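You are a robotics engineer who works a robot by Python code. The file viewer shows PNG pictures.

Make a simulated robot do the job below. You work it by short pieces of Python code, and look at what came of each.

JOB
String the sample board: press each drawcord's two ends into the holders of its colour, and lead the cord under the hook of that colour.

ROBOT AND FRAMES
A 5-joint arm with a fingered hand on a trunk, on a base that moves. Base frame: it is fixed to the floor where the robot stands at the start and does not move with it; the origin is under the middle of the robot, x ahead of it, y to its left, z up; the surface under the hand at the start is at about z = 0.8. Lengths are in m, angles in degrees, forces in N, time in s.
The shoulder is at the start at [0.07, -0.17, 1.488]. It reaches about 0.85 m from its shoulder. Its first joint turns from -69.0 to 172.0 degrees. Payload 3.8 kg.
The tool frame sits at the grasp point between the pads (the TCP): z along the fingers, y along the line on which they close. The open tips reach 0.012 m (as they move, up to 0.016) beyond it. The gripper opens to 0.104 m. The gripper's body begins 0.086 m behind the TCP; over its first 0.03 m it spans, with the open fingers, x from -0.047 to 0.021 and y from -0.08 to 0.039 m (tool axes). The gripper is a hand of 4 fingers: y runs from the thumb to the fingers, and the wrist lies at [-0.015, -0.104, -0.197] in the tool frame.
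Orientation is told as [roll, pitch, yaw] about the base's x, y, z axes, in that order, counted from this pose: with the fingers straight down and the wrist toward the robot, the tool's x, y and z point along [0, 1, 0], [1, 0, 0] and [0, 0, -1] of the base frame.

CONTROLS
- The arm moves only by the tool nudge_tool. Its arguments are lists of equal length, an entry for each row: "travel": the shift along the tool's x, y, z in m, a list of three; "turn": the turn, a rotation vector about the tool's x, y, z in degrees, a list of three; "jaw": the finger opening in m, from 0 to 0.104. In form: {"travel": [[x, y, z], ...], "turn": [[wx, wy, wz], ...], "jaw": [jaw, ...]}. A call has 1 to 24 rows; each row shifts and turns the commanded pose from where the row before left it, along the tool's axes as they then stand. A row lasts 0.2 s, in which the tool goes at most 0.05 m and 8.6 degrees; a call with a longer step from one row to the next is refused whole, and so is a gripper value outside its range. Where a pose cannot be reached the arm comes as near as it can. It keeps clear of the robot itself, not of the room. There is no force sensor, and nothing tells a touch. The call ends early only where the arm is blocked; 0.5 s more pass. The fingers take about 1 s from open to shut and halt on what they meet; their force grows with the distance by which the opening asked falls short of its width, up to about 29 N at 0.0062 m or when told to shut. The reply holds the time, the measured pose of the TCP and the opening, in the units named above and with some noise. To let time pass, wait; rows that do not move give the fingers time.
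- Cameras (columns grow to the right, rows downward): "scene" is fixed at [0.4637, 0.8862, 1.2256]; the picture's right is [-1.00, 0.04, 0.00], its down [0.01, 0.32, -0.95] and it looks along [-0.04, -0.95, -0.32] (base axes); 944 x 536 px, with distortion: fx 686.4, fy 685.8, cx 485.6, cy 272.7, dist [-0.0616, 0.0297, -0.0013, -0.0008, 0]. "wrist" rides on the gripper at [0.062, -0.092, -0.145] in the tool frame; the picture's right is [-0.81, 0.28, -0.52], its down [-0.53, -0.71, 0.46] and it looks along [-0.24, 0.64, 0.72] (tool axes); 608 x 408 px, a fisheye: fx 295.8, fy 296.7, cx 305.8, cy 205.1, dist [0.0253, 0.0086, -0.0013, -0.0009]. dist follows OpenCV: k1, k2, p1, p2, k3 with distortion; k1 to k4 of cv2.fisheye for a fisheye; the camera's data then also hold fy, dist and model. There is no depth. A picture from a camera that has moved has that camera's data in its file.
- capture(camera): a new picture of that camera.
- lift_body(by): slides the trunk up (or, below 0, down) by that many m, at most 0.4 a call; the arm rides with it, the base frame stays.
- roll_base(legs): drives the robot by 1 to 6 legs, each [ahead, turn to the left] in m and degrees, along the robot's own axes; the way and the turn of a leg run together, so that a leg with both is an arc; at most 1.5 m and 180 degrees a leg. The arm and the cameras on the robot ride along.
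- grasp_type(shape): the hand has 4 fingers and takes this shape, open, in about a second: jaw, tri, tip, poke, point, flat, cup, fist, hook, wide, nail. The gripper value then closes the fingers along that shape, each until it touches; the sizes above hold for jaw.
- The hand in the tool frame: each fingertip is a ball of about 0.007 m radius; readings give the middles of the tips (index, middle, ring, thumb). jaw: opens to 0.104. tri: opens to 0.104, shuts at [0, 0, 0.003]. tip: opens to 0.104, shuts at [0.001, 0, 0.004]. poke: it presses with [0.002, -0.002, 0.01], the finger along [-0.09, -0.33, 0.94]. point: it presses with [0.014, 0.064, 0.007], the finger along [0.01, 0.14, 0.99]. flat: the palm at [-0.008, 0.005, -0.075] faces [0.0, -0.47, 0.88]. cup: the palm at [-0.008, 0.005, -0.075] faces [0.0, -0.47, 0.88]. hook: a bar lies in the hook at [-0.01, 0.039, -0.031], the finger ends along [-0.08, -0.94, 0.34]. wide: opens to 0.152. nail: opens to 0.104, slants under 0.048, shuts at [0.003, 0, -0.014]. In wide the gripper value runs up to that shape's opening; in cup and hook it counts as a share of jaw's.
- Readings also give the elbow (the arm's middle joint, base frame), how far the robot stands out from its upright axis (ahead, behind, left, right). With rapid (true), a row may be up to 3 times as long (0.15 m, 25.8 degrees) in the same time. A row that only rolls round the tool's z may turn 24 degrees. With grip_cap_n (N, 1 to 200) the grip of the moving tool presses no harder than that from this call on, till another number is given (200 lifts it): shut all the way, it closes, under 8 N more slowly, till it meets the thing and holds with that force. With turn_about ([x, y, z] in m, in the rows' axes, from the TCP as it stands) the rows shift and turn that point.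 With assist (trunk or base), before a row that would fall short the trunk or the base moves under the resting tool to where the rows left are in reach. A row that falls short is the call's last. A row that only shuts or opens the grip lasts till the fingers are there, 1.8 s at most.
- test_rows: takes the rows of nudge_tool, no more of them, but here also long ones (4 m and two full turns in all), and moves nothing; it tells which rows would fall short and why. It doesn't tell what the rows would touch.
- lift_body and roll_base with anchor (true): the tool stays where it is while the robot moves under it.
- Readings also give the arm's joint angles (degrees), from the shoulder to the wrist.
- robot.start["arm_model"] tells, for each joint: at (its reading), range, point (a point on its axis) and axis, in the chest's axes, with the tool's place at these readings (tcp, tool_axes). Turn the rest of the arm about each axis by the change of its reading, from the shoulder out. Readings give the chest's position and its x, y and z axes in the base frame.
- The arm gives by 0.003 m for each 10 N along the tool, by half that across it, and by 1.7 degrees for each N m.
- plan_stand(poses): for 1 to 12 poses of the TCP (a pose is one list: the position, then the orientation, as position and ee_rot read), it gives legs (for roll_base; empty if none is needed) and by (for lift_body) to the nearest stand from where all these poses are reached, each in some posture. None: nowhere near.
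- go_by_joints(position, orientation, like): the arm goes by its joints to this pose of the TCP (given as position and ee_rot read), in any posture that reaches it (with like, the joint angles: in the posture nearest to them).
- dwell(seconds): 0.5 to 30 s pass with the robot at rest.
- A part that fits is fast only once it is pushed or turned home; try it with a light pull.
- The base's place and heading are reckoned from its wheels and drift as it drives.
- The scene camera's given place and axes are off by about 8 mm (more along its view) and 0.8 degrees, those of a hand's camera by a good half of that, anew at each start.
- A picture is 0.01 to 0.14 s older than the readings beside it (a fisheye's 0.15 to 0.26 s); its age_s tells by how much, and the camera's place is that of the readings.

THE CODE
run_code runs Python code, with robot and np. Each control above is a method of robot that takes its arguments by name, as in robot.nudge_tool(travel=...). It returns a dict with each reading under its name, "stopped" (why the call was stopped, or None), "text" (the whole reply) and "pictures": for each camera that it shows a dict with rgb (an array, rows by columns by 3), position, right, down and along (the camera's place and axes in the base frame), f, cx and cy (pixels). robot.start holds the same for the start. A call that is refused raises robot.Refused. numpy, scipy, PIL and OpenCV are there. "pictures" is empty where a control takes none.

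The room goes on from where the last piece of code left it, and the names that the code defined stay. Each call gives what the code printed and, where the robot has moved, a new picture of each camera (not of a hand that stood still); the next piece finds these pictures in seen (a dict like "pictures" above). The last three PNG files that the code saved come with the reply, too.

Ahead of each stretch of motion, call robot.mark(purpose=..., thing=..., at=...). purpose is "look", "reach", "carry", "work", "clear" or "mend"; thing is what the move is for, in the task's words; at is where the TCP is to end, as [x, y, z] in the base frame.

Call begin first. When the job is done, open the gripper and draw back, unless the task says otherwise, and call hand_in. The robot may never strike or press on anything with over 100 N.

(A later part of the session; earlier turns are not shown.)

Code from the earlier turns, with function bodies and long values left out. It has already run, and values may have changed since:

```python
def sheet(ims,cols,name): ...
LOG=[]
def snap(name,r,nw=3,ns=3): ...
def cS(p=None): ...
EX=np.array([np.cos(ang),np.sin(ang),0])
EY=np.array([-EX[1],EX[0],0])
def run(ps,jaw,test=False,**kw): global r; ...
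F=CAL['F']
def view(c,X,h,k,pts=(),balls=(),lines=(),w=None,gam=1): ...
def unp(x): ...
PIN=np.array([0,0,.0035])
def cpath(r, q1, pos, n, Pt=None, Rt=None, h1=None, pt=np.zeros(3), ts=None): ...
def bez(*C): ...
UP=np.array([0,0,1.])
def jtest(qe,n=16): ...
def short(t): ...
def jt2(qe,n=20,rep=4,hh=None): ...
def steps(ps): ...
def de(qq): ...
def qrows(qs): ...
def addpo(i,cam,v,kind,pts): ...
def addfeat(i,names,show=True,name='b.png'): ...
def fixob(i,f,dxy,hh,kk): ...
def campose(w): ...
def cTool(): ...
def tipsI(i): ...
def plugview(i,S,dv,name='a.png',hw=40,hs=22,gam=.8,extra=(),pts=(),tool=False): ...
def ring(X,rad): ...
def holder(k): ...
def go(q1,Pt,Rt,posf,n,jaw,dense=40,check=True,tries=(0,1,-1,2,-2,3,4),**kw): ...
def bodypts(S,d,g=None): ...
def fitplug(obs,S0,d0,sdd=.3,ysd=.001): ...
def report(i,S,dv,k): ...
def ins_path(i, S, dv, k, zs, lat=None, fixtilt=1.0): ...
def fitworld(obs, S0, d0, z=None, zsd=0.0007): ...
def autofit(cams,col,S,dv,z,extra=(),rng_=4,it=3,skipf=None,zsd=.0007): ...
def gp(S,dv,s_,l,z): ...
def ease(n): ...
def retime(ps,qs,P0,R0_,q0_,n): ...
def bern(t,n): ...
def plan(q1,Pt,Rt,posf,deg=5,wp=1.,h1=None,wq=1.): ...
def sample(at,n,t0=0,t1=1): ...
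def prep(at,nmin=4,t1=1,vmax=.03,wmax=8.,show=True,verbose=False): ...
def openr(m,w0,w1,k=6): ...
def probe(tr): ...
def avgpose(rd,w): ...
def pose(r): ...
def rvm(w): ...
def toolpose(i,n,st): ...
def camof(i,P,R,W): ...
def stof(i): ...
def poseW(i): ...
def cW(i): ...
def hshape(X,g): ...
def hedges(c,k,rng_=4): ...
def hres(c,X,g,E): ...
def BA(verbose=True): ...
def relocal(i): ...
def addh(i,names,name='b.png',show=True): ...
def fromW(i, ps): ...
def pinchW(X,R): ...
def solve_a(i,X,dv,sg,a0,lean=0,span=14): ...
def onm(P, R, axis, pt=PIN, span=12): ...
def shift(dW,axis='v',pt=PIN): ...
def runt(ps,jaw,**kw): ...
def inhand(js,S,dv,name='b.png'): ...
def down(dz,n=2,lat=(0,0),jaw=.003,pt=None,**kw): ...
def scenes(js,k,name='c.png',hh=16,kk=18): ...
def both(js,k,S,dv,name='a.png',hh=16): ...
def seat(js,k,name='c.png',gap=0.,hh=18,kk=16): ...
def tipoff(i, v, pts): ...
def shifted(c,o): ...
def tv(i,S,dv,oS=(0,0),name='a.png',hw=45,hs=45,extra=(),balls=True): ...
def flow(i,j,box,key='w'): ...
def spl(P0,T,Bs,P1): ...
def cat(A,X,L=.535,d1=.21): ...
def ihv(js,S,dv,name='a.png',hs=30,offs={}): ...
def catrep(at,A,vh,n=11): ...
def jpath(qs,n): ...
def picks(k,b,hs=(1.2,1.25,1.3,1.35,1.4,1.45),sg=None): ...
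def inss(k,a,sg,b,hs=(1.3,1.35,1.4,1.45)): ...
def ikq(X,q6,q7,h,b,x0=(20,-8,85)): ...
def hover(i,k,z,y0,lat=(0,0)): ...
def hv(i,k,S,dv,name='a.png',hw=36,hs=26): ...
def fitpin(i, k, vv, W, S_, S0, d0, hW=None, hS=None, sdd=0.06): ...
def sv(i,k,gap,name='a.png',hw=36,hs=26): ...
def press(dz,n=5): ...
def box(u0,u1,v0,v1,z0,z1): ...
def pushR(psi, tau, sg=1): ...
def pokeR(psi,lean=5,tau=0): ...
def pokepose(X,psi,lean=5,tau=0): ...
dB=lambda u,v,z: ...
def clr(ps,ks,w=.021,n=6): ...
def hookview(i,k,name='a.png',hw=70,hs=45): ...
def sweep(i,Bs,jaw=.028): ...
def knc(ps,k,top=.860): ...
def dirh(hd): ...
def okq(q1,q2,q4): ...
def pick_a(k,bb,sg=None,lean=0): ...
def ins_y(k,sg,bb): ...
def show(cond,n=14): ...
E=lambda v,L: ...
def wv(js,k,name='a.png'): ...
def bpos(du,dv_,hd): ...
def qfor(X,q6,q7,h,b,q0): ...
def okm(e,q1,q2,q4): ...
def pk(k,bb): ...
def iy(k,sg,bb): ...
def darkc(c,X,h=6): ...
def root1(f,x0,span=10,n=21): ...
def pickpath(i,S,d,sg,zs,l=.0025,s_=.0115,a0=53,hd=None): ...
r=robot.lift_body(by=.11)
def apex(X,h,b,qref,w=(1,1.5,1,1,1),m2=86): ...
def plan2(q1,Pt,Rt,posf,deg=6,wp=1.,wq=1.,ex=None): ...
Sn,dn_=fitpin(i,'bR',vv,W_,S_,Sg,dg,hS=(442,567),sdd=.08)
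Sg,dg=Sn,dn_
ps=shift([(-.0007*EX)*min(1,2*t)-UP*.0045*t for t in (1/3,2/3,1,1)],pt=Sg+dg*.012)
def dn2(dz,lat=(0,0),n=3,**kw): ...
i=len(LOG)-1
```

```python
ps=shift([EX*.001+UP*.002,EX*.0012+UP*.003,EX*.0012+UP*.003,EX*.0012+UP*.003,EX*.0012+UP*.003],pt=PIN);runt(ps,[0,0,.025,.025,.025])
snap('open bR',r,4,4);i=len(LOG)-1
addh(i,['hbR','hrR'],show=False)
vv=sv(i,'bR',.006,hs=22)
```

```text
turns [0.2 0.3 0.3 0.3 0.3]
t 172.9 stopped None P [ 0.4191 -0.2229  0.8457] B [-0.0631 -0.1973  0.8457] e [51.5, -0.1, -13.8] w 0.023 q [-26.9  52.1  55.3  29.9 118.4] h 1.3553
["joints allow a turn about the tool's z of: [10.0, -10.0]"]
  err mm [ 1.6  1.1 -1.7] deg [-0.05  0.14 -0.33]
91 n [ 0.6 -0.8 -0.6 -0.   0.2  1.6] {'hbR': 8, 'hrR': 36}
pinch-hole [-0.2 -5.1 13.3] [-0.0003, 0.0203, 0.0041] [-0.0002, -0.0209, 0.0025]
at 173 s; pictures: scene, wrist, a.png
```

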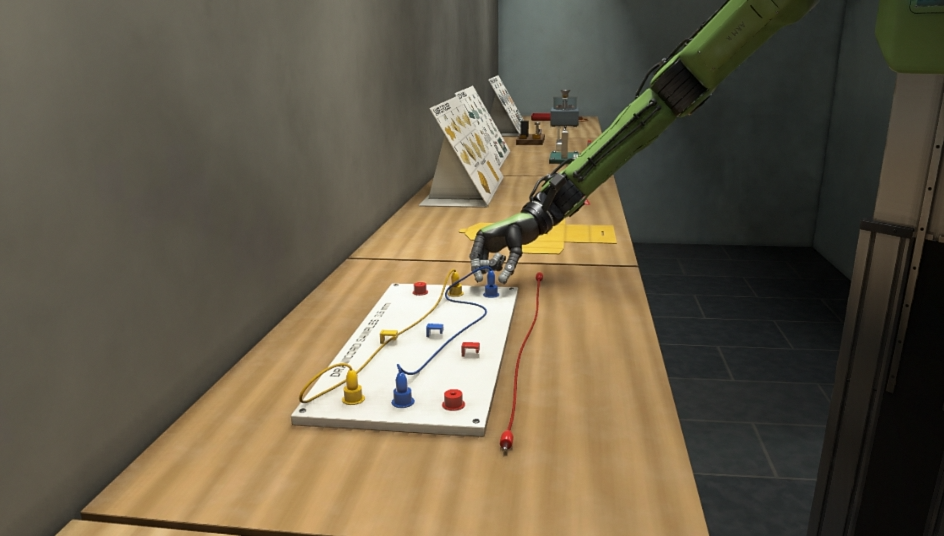

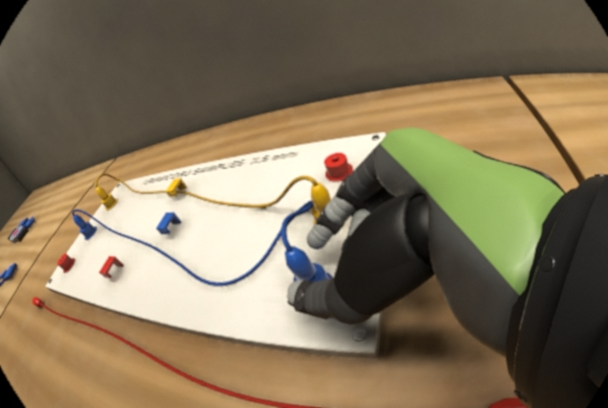

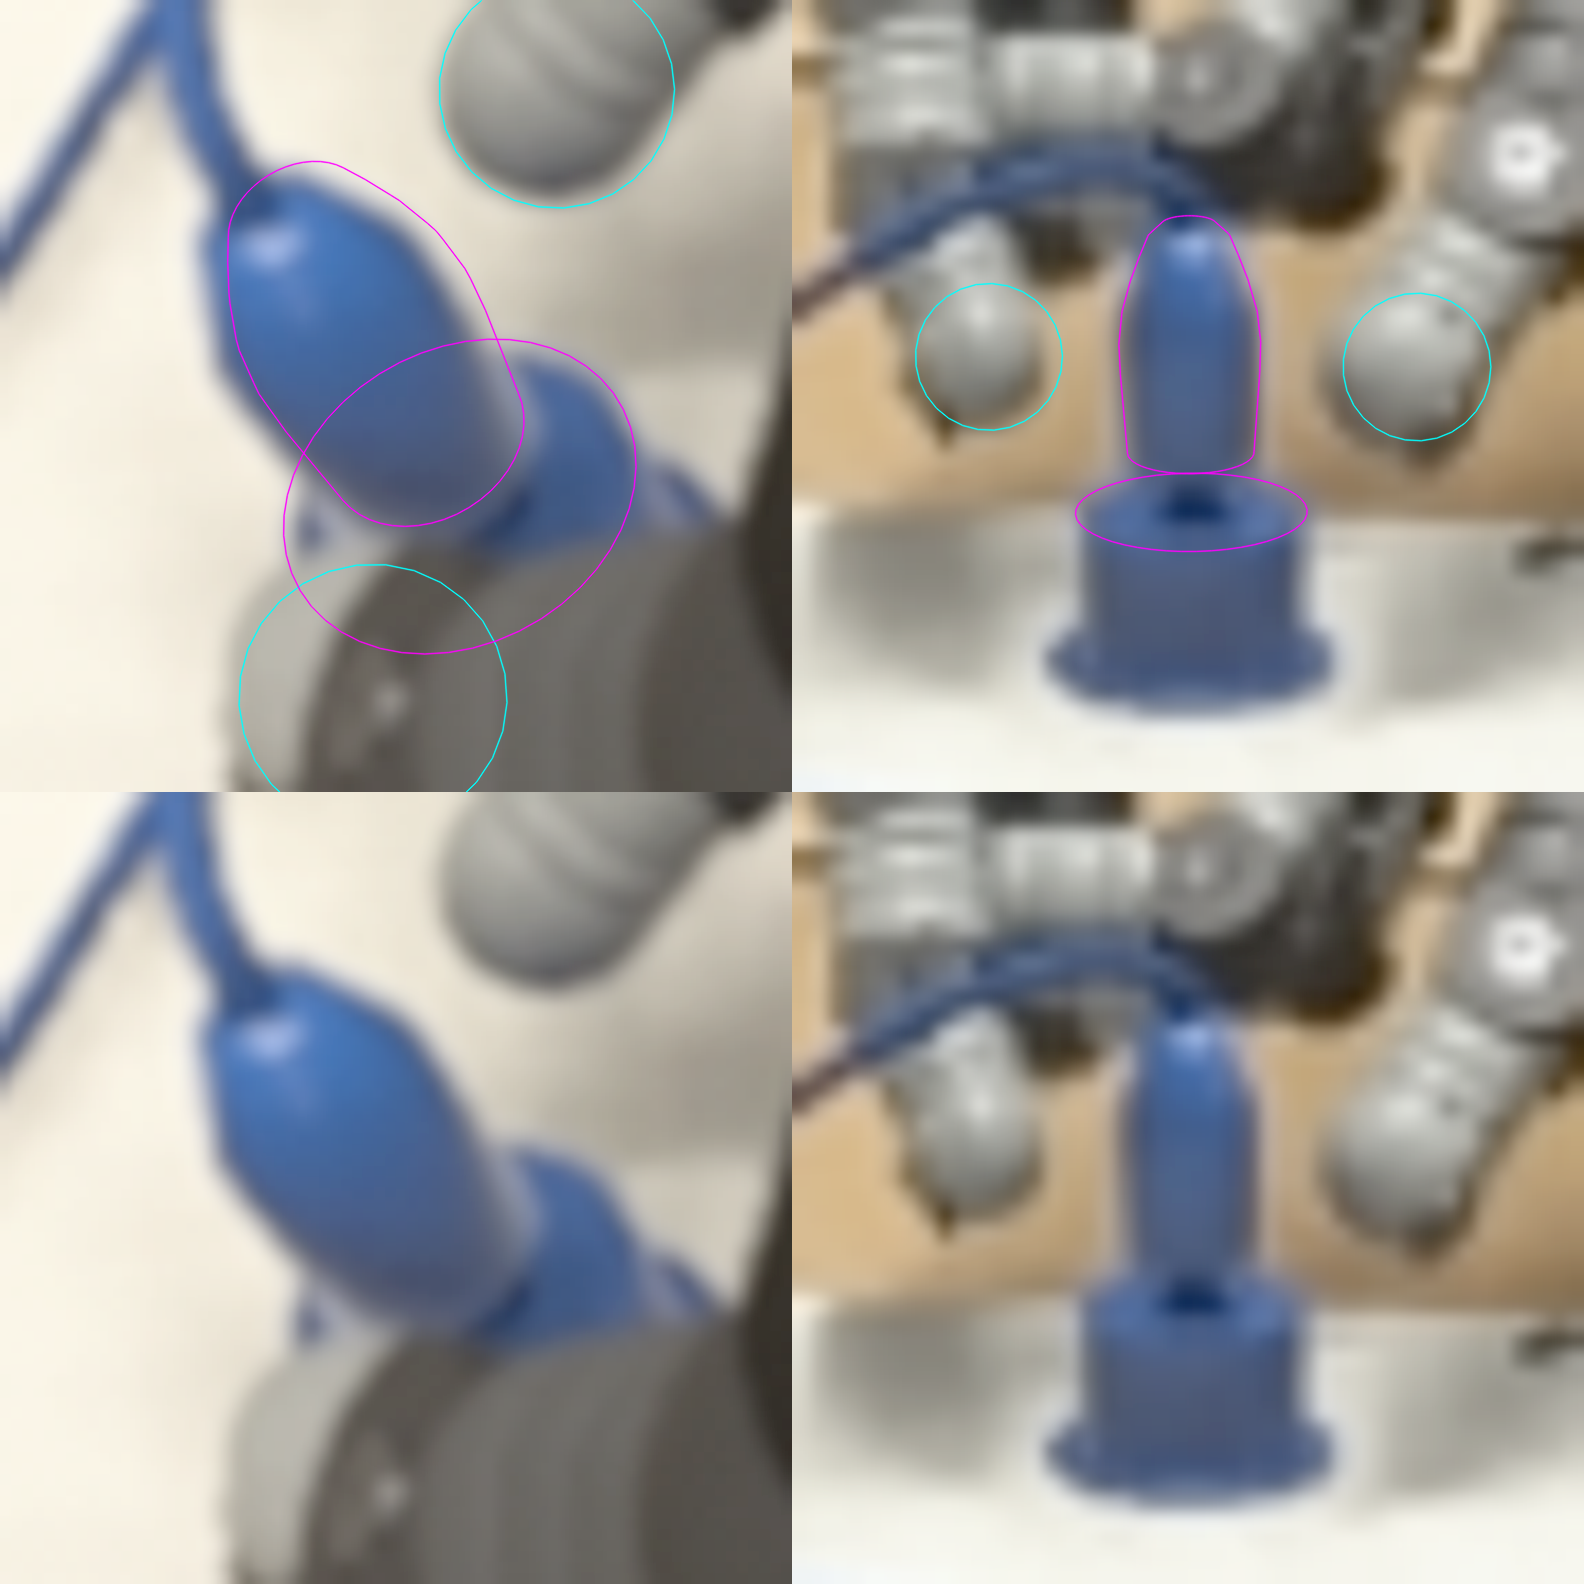

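```python
for js,k in (((18,19,20,21,22,23,24,25,26,27),'yR'),((42,43,44,45,46,47,48,49,50),'yL')):
  for j in js:
    P,R=poseW(j);e=P+R@PIN-F['h'+k];hd=np.arctan2(R[1,2],R[0,2]);f_=np.array([np.cos(hd),np.sin(hd),0]);s_=R[:,1]*[1,1,0];s_/=np.linalg.norm(s_)
    print(j,LOG[j]['name'],'fwd,toIndex,z',np.round([e@f_*1e3,e@s_*1e3,e[2]*1e3],1),'hd',round(np.degrees(hd)),'a',round(np.degrees(np.arccos(-R[2,2]))),LOG[j]['r']['fingertips'][0],LOG[j]['r']['fingertips'][3])
sheet([view(cS(LOG[j]['s']),F['hyR']+UP*.012,22,9,gam=.8) for j in (18,19,20,21,22,23,24,25)],4,'a.png')
```

```text
18 dip hyR fwd,toIndex,z [-2.9 -0.7 18.3] hd 91 a 51 [0.0012, 0.0115, 0.0026] [0.0012, -0.0109, 0.0023]
19 press1 hyR fwd,toIndex,z [-2.8 -0.8 16.8] hd 90 a 51 [0.0017, 0.0104, 0.0028] [0.0013, -0.0097, 0.0015]
20 press2 hyR fwd,toIndex,z [-2.6 -0.6 14.5] hd 89 a 51 [0.0013, 0.0104, 0.0028] [0.0013, -0.0097, 0.0015]
21 regrip hyR fwd,toIndex,z [ 3.4 -0.8 13.7] hd 89 a 51 [0.0003, 0.0182, 0.0034] [-0.0001, -0.019, 0.0029]
22 closed hyR fwd,toIndex,z [ 3.   0.1 18.4] hd 90 a 51 [0.0005, 0.0094, 0.0032] [-0.0003, -0.0126, 0.0009]
23 press hyR fwd,toIndex,z [ 3.9 -0.  16.6] hd 89 a 51 [0.0005, 0.0094, 0.0032] [0.0022, -0.012, 0.0016]
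24 press2 hyR fwd,toIndex,z [ 3.9 -0.  11.3] hd 87 a 51 [0.0023, 0.0095, 0.0029] [0.0042, -0.01, 0.0018]
25 press3 hyR fwd,toIndex,z [ 3.9  0.3 10.2] hd 87 a 51 [0.0023, 0.0095, 0.0029] [0.0042, -0.01, 0.0018]
26 pull hyR fwd,toIndex,z [ 2.9  0.3 12.5] hd 89 a 51 [0.0014, 0.0101, 0.0024] [0.001, -0.0103, 0.0013]
27 open hyR fwd,toIndex,z [ 1.5 -1.1 13.8] hd 89 a 50 [-0.0001, 0.0212, 0.0045] [0.0001, -0.0223, 0.0026]
42 in hyL fwd,toIndex,z [-6.3  1.7 17.6] hd -9 a 58 [0.0007, 0.0072, 0.004] [0.001, -0.0129, 0.0027]
43 in2 hyL fwd,toIndex,z [-6.5  1.9 15.3] hd -10 a 58 [0.0007, 0.0077, 0.0039] [0.001, -0.0129, 0.0027]
44 regrip hyL fwd,toIndex,z [ 1.2  1.2 18.1] hd -10 a 58 [0.0003, 0.0202, 0.0047] [0.0, -0.0208, 0.0035]
45 press hyL fwd,toIndex,z [ 2.3  2.1 15.1] hd -10 a 59 [0.0013, 0.0101, 0.0027] [-0.003, -0.0108, 0.0015]
46 straighten hyL fwd,toIndex,z [ 1.   0.2 15.9] hd -10 a 58 [0.0013, 0.0101, 0.0027] [-0.0003, -0.0114, 0.0025]
47 straighten2 hyL fwd,toIndex,z [ 1.2 -1.9 16. ] hd -10 a 59 [0.0013, 0.0101, 0.0027] [0.0012, -0.0106, 0.0019]
48 press2 hyL fwd,toIndex,z [ 1.4 -2.6 14.1] hd -10 a 59 [0.0013, 0.0101, 0.0027] [0.0012, -0.0106, 0.0019]
49 press3 hyL fwd,toIndex,z [ 1.5 -2.7 11.6] hd -10 a 59 [0.0002, 0.0107, 0.0043] [0.0002, -0.0114, 0.0021]
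50 open hyL fwd,toIndex,z [-0.4 -6.  10.8] hd -10 a 58 [0.0005, 0.017, 0.0041] [0.0, -0.0136, 0.002]
at 173 s; pictures: a.png
```

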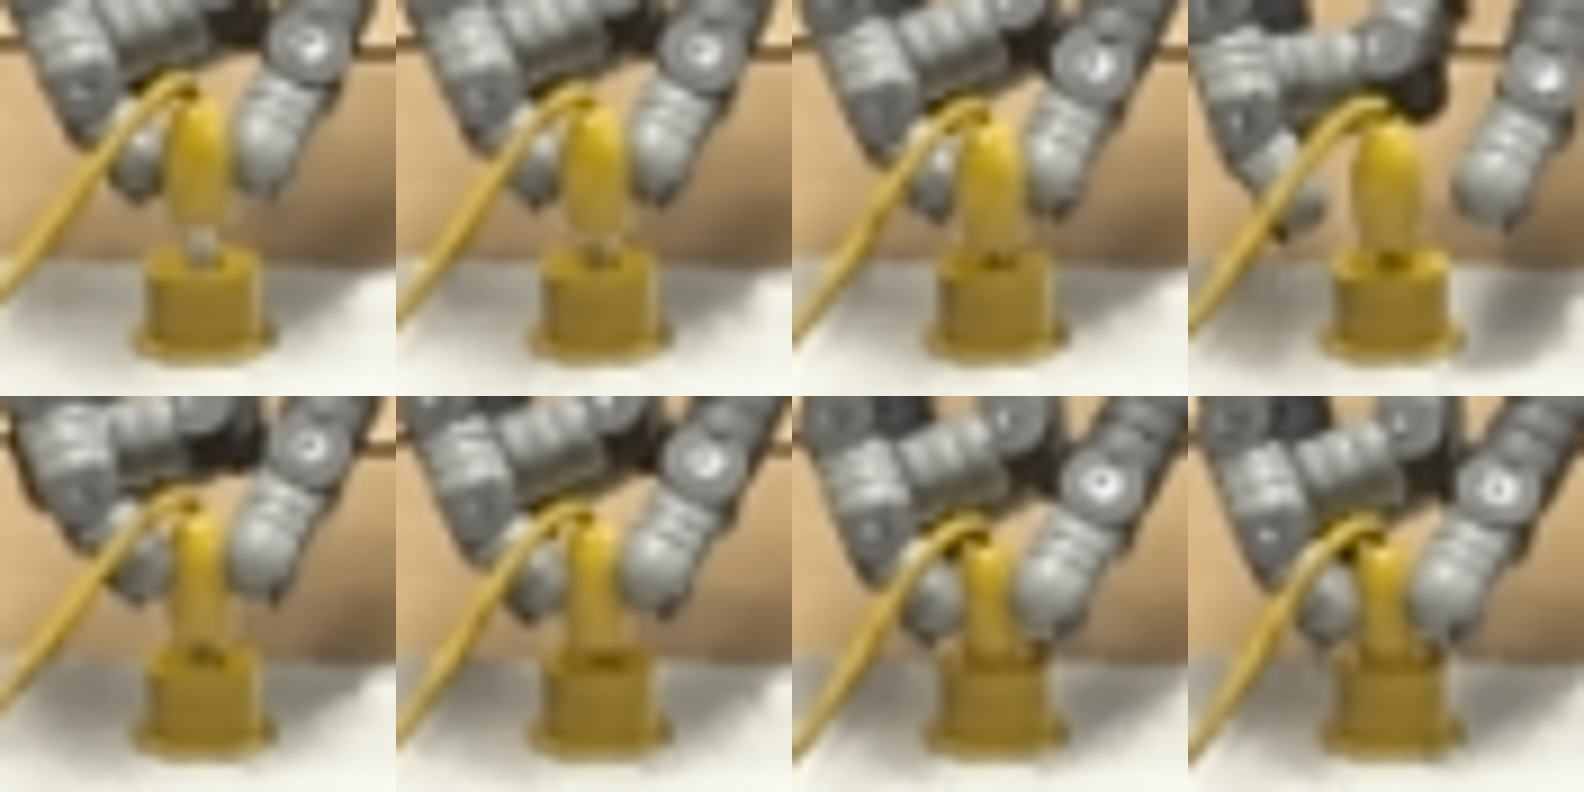

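```python
dl=-.0003*EX+.0072*EY+.0047*UP
ps=shift([dl*.5,dl,dl],pt=PIN);runt(ps,.025)
P0,R0r=pose(r);run([(P0,R0r)],0.,grip_cap_n=25)
snap('regrip bR',r,4,4);i=len(LOG)-1
addh(i,['hbR','hrR'],show=False)
vv=sv(i,'bR',.0055,hs=22)
```

```text
turns [0.5 0.9 0.9]
t 173.7 stopped None P [ 0.4192 -0.2162  0.85  ] B [-0.0641 -0.1906  0.85  ] e [51.5, -0.1, -13.0] w 0.023 q [-27.7  52.8  57.3  29.  118.9] h 1.3553
["joints allow a turn about the tool's z of: [10.0, -10.0]"]
  err mm [-0.8 -0.4 -0.5] deg [ 0.06  0.15 -0.02]
t 175.1 stopped None P [ 0.4198 -0.2159  0.8499] B [-0.0636 -0.1902  0.8499] e [51.5, -0.1, -13.0] w 0.0058 q [-27.6  52.8  57.3  28.9 118.8] h 1.3553
["joints allow a turn about the tool's z of: [10.0, -10.0]"]
  err mm [ 0.6  0.3 -0. ] deg [-0.03 -0.05 -0.02]
92 n [ 1.4 -0.4 -0.6  0.1  0.5  0.3] {'hbR': 10, 'hrR': 29}
pinch-hole [-0.   2.5 17.5] [0.0012, 0.0106, 0.0036] [0.0003, -0.0121, 0.0028]
at 175 s; pictures: scene, wrist, a.png
```

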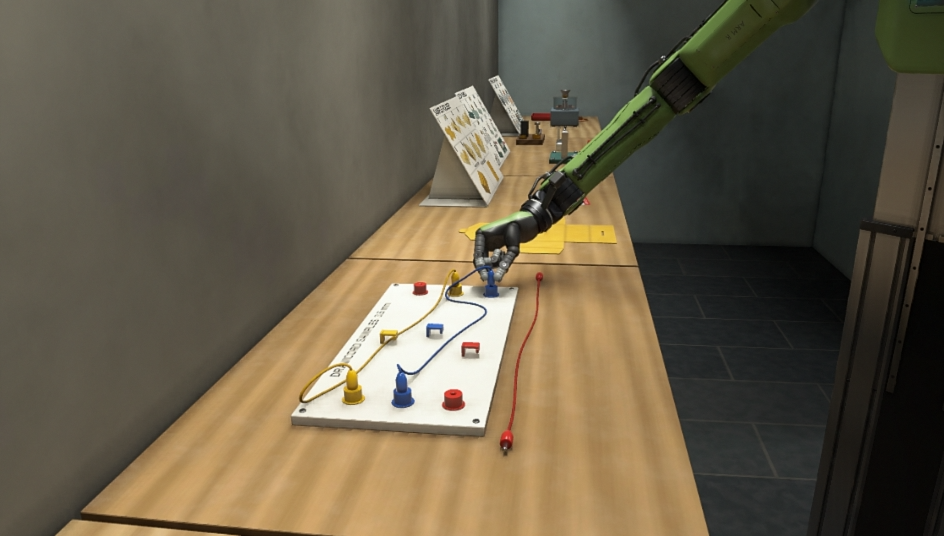

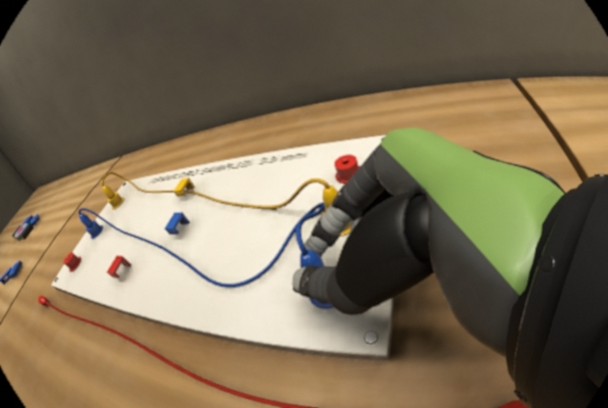

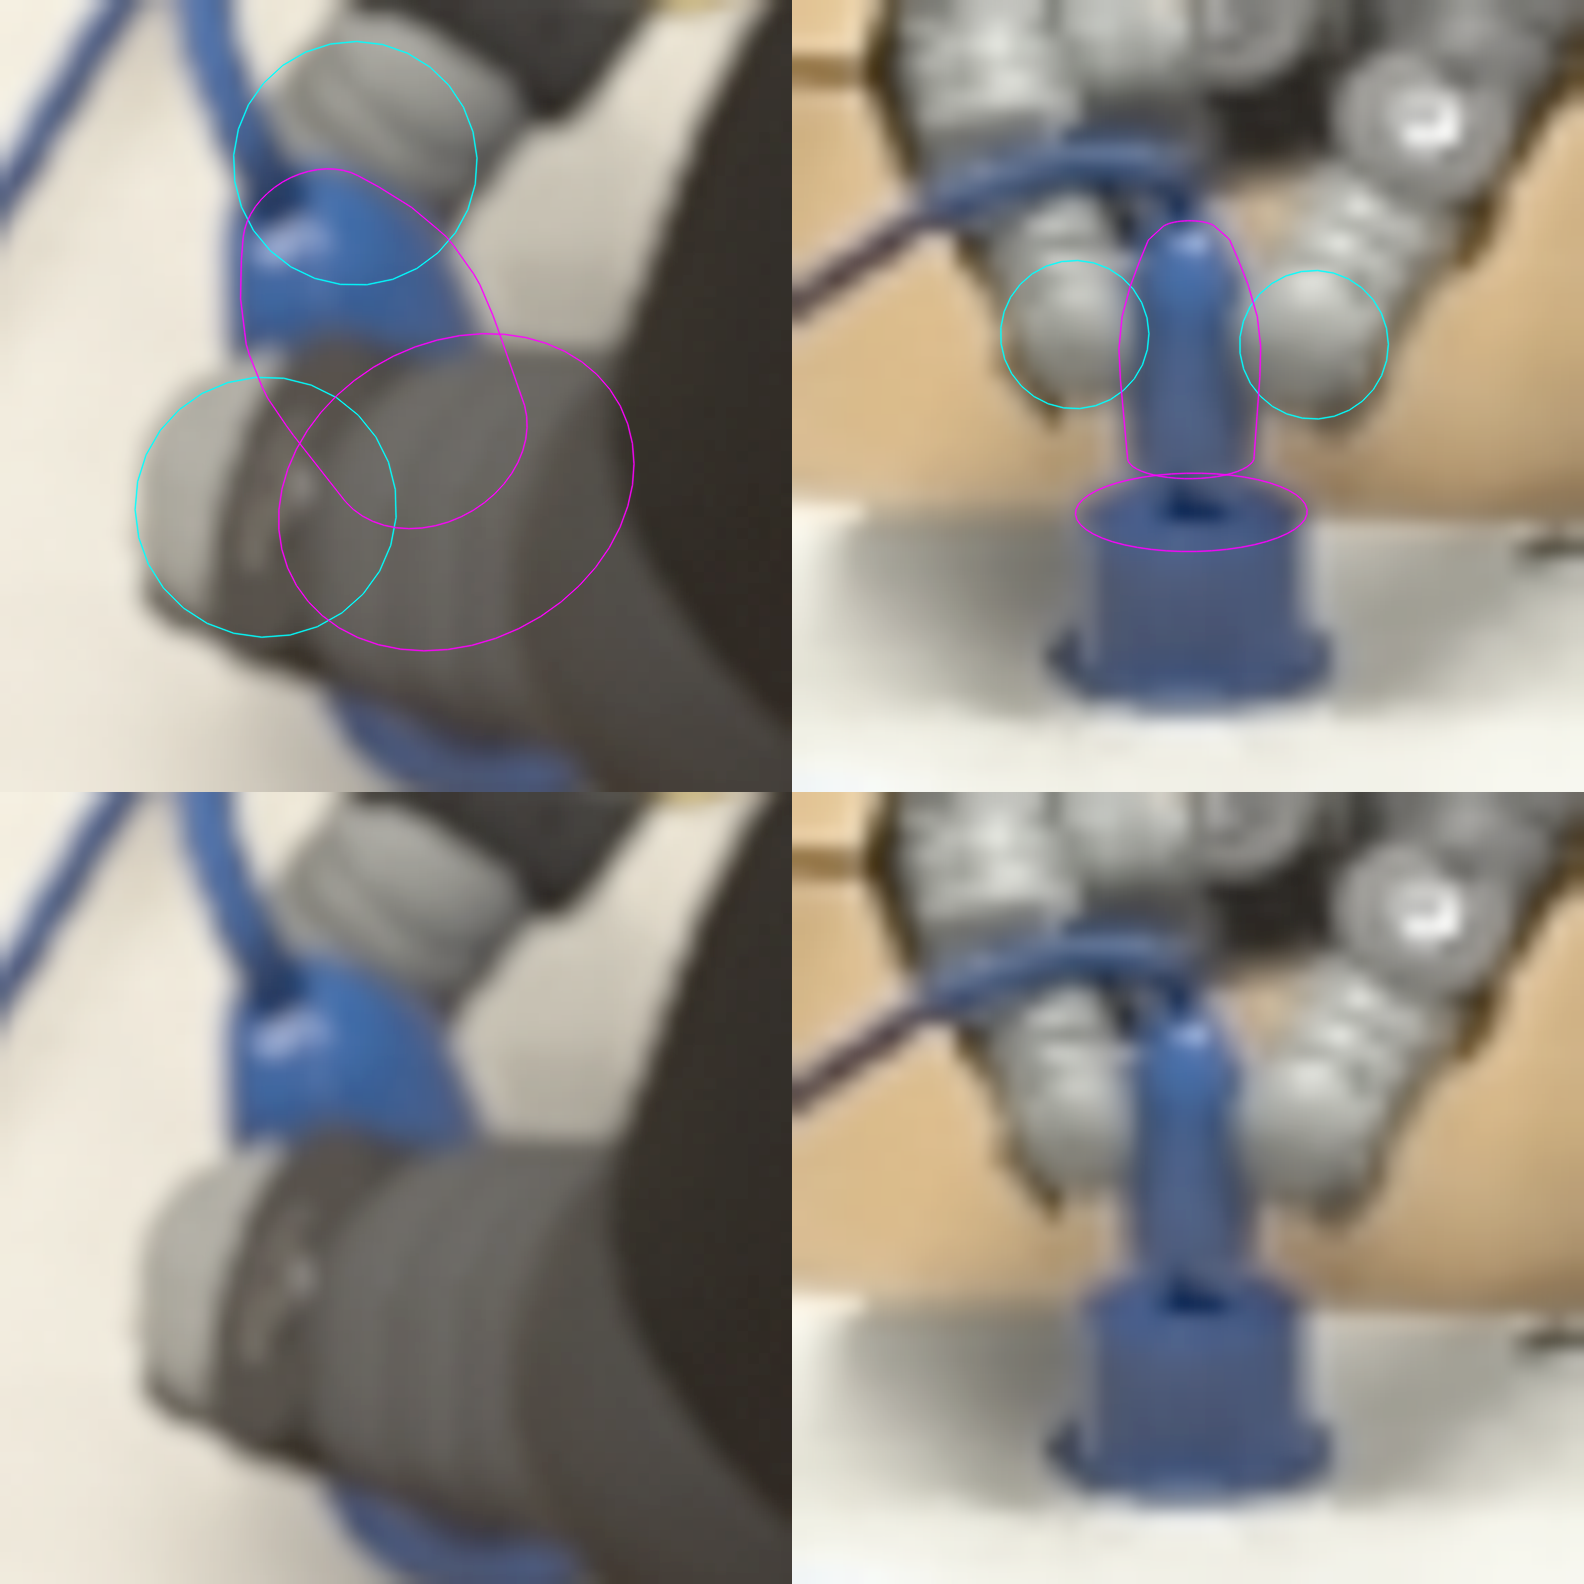

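```python
def pr2(dz,lat=(0,0),n=4,**kw):
    ps=shift([(lat[0]*EX+lat[1]*EY)*t-UP*dz*t for t in list(np.arange(1,n+1)/n)+[1]],pt=PIN);return runt(ps,0.,**kw)
pr2(.009,(.001,-.0005))
snap('press bR',r,4,4);i=len(LOG)-1
addh(i,['hbR','hrR'],show=False)
vv=sv(i,'bR',.002,hs=22)
```

```text
turns [-0.5 -0.9 -1.4 -1.8 -1.8]
t 176.3 stopped None P [ 0.4206 -0.2158  0.8464] B [-0.0628 -0.19    0.8464] e [51.6, -0.2, -14.4] w 0.0056 q [-26.5  51.8  56.6  28.  118.4] h 1.356
["joints allow a turn about the tool's z of: [10.0, -10.0]"]
  err mm [0.  0.7 5.5] deg [ 0.03 -0.19  0.38]
93 n [ 1.7 -0.2 -0.1 -0.1  0.1  0.9] {'hbR': 13, 'hrR': 30}
pinch-hole [ 1.2  3.  14.5] [0.0012, 0.0106, 0.0036] [0.0025, -0.0126, 0.0027]
at 176 s; pictures: scene, wrist, a.png
```

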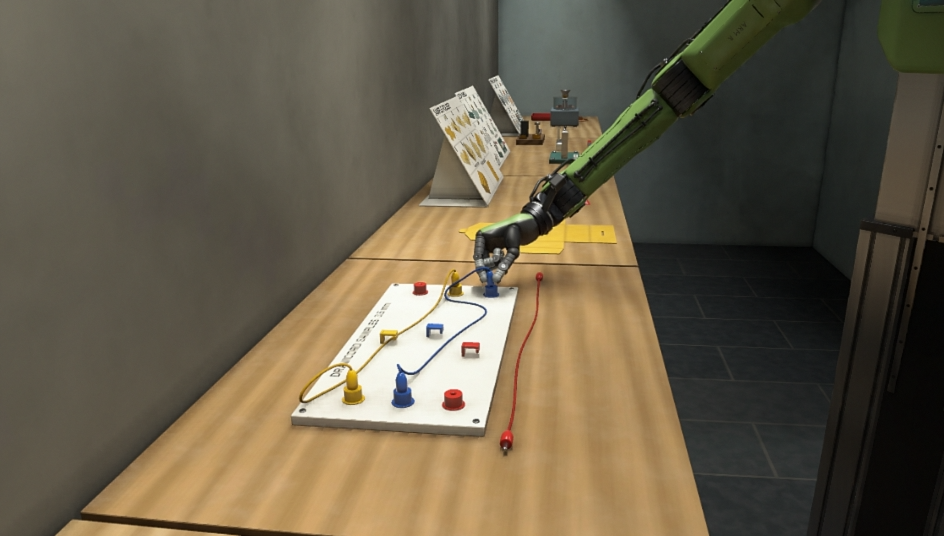

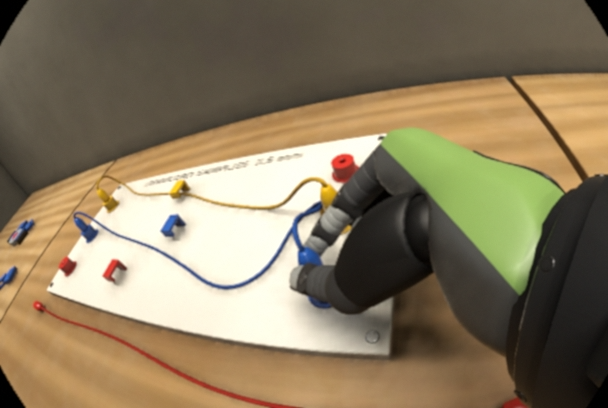

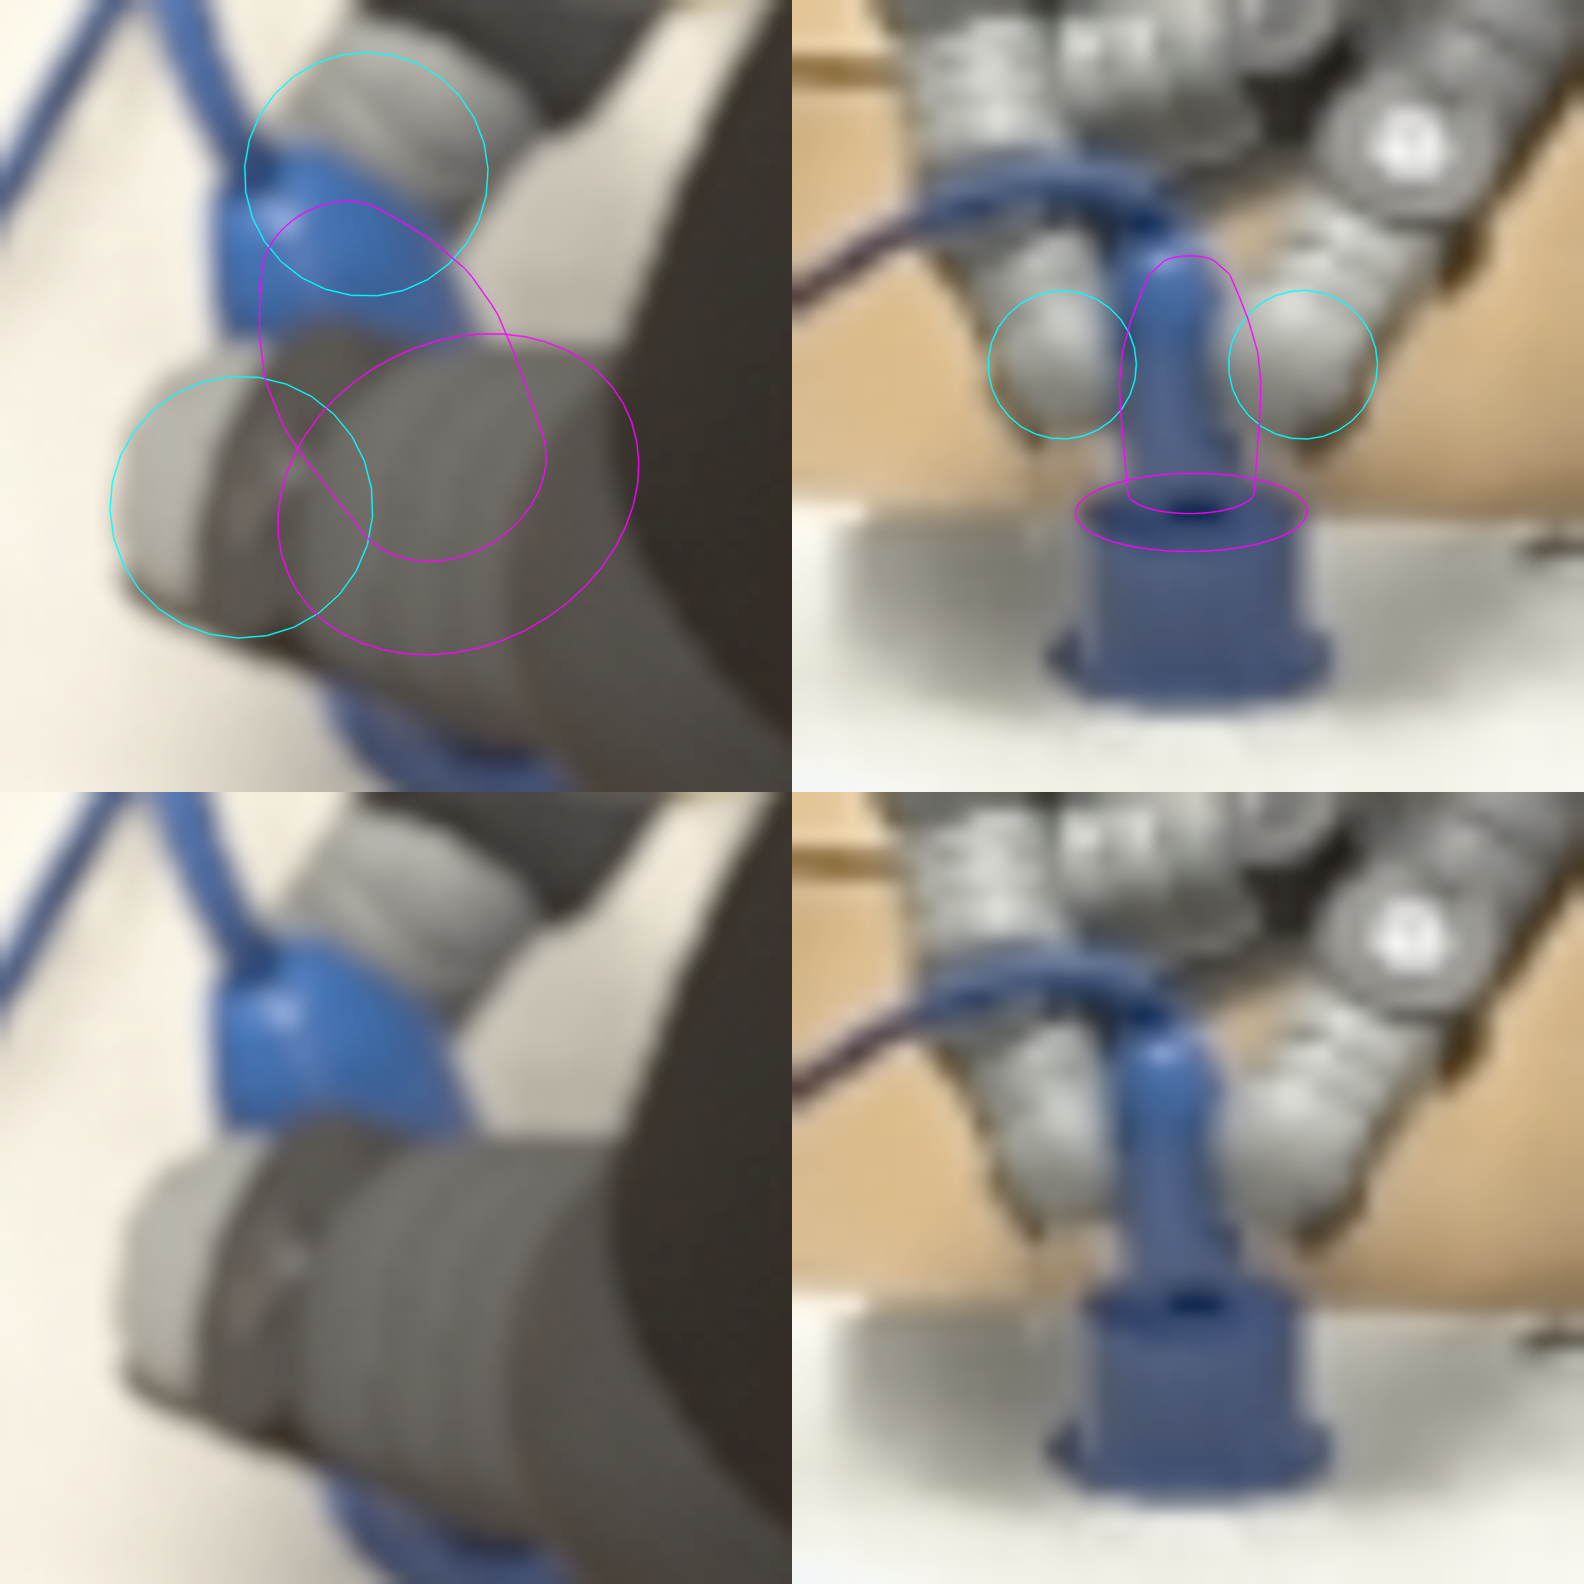

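```python
ps=shift([-.0018*EX-.0007*EY-UP*.001,-.0026*EX-.0012*EY-UP*.003,-.003*EX-.0014*EY-UP*.005,-.003*EX-.0014*EY-UP*.0065,-.003*EX-.0014*EY-UP*.0065],pt=PIN);runt(ps,0.)
snap('press2 bR',r,4,4);i=len(LOG)-1
addh(i,['hbR','hrR'],show=False)
vv=sv(i,'bR',.0,hs=22)
```

```text
turns [ 0.2 -0.  -0.3 -0.6 -0.6]
t 177.4 stopped None P [ 0.4194 -0.2159  0.8409] B [-0.064  -0.1903  0.8409] e [51.6, -0.3, -14.5] w 0.0062 q [-26.2  51.4  56.   28.6 118.2] h 1.3519
["joints allow a turn about the tool's z of: [10.0, -10.0]"]
  err mm [2.  0.8 1. ] deg [ 0.13 -0.09  0.5 ]
94 n [ 1.6 -0.3  0.  -0.1 -0.4  0.3] {'hbR': 6, 'hrR': 37}
pinch-hole [-0.1  2.6  9.1] [0.0026, 0.0103, 0.0041] [0.0032, -0.0111, 0.0026]
at 177 s; pictures: scene, wrist, a.png
```

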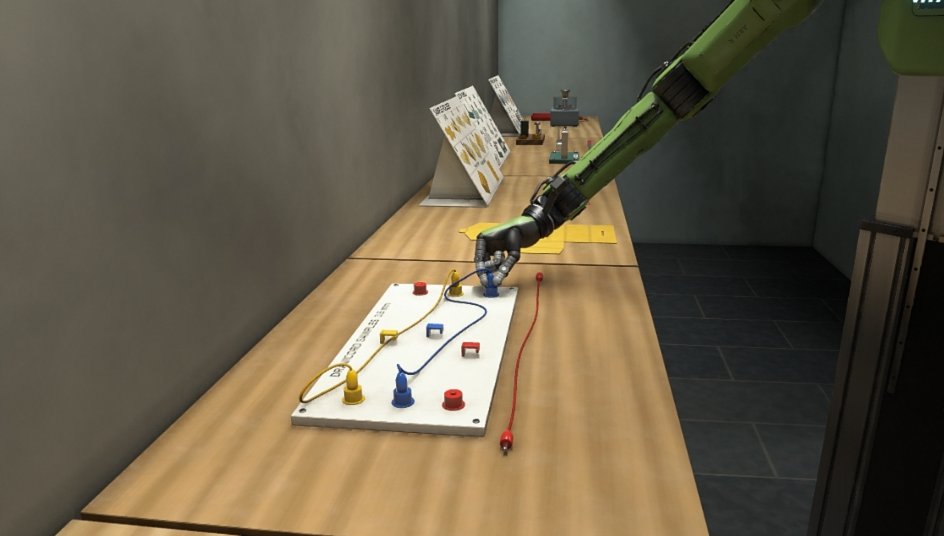

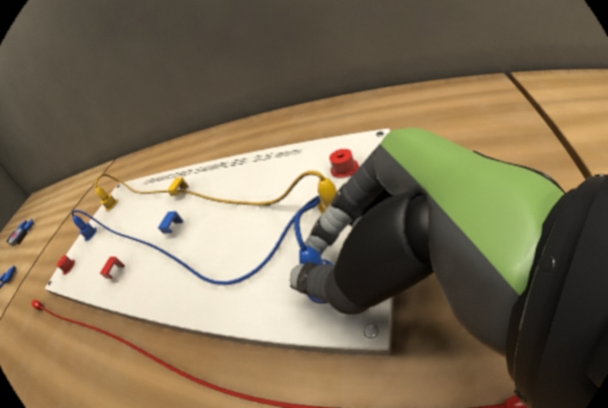

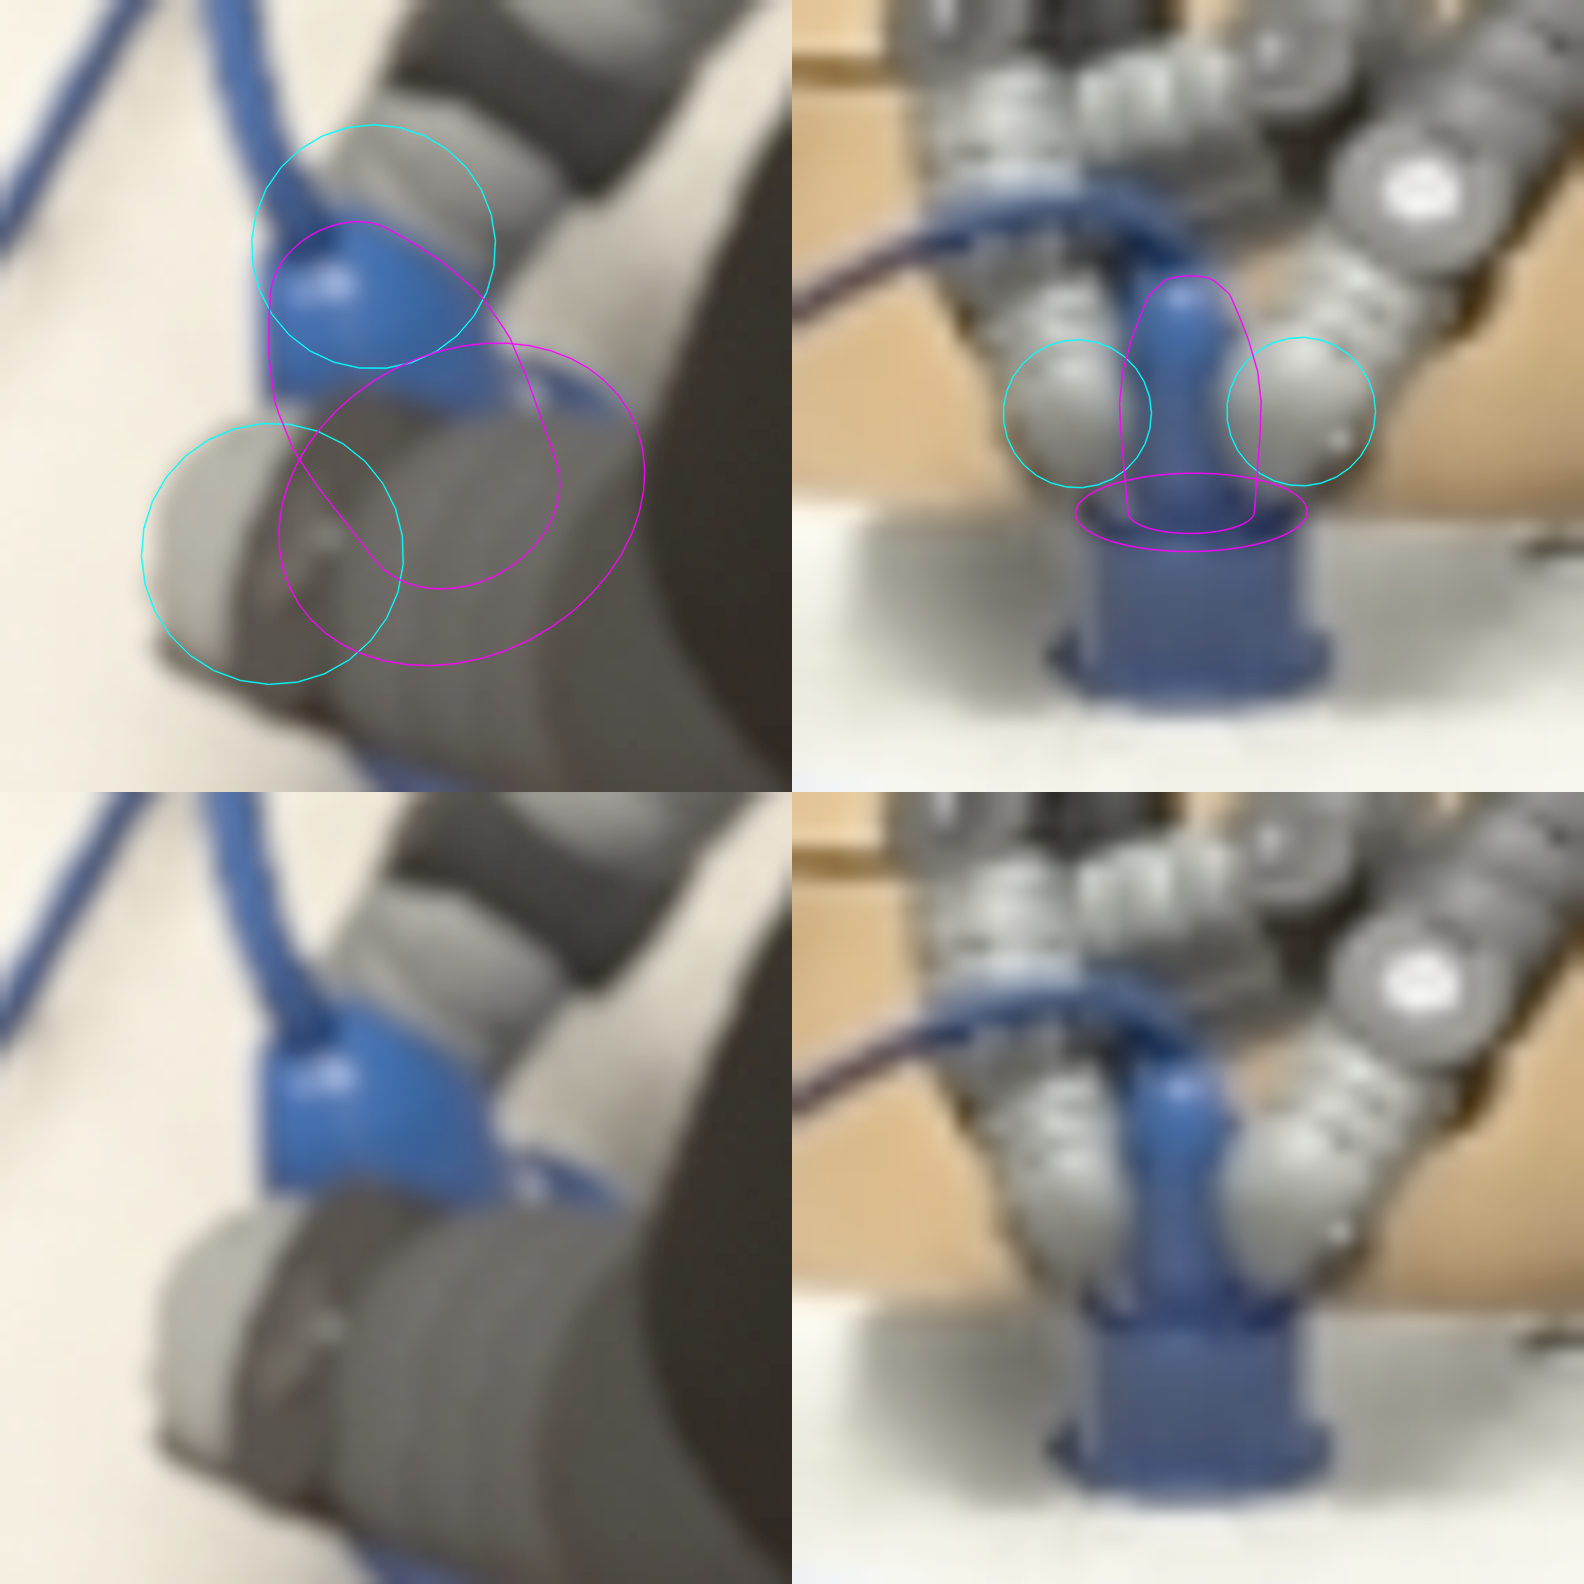

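```python
pr2(.0025,(-.0004,-.0003),n=2)
snap('press3 bR',r,4,4);i=len(LOG)-1
addh(i,['hbR','hrR'],show=False)
o=sv(i,'bR',.0,hs=22);seat([i-1,i],'bR','a.png')
```

```text
turns [-0.2 -0.4 -0.4]
t 178.1 stopped None P [ 0.4191 -0.2159  0.8394] B [-0.0642 -0.1903  0.8394] e [51.8, -0.4, -14.8] w 0.0061 q [-25.9  51.1  55.6  28.5 118. ] h 1.3525
["joints allow a turn about the tool's z of: [10.0, -10.0]"]
  err mm [0.2 0.2 1. ] deg [ 0.03 -0.07  0.02]
95 n [ 2.  -0.4  0.5 -0.1 -0.1  0.2] {'hbR': 5, 'hrR': 38}
pinch-hole [0.1 2.5 8.1] [0.0026, 0.0103, 0.0041] [0.0041, -0.0112, 0.0015]
at 178 s; pictures: scene, wrist, a.png
```

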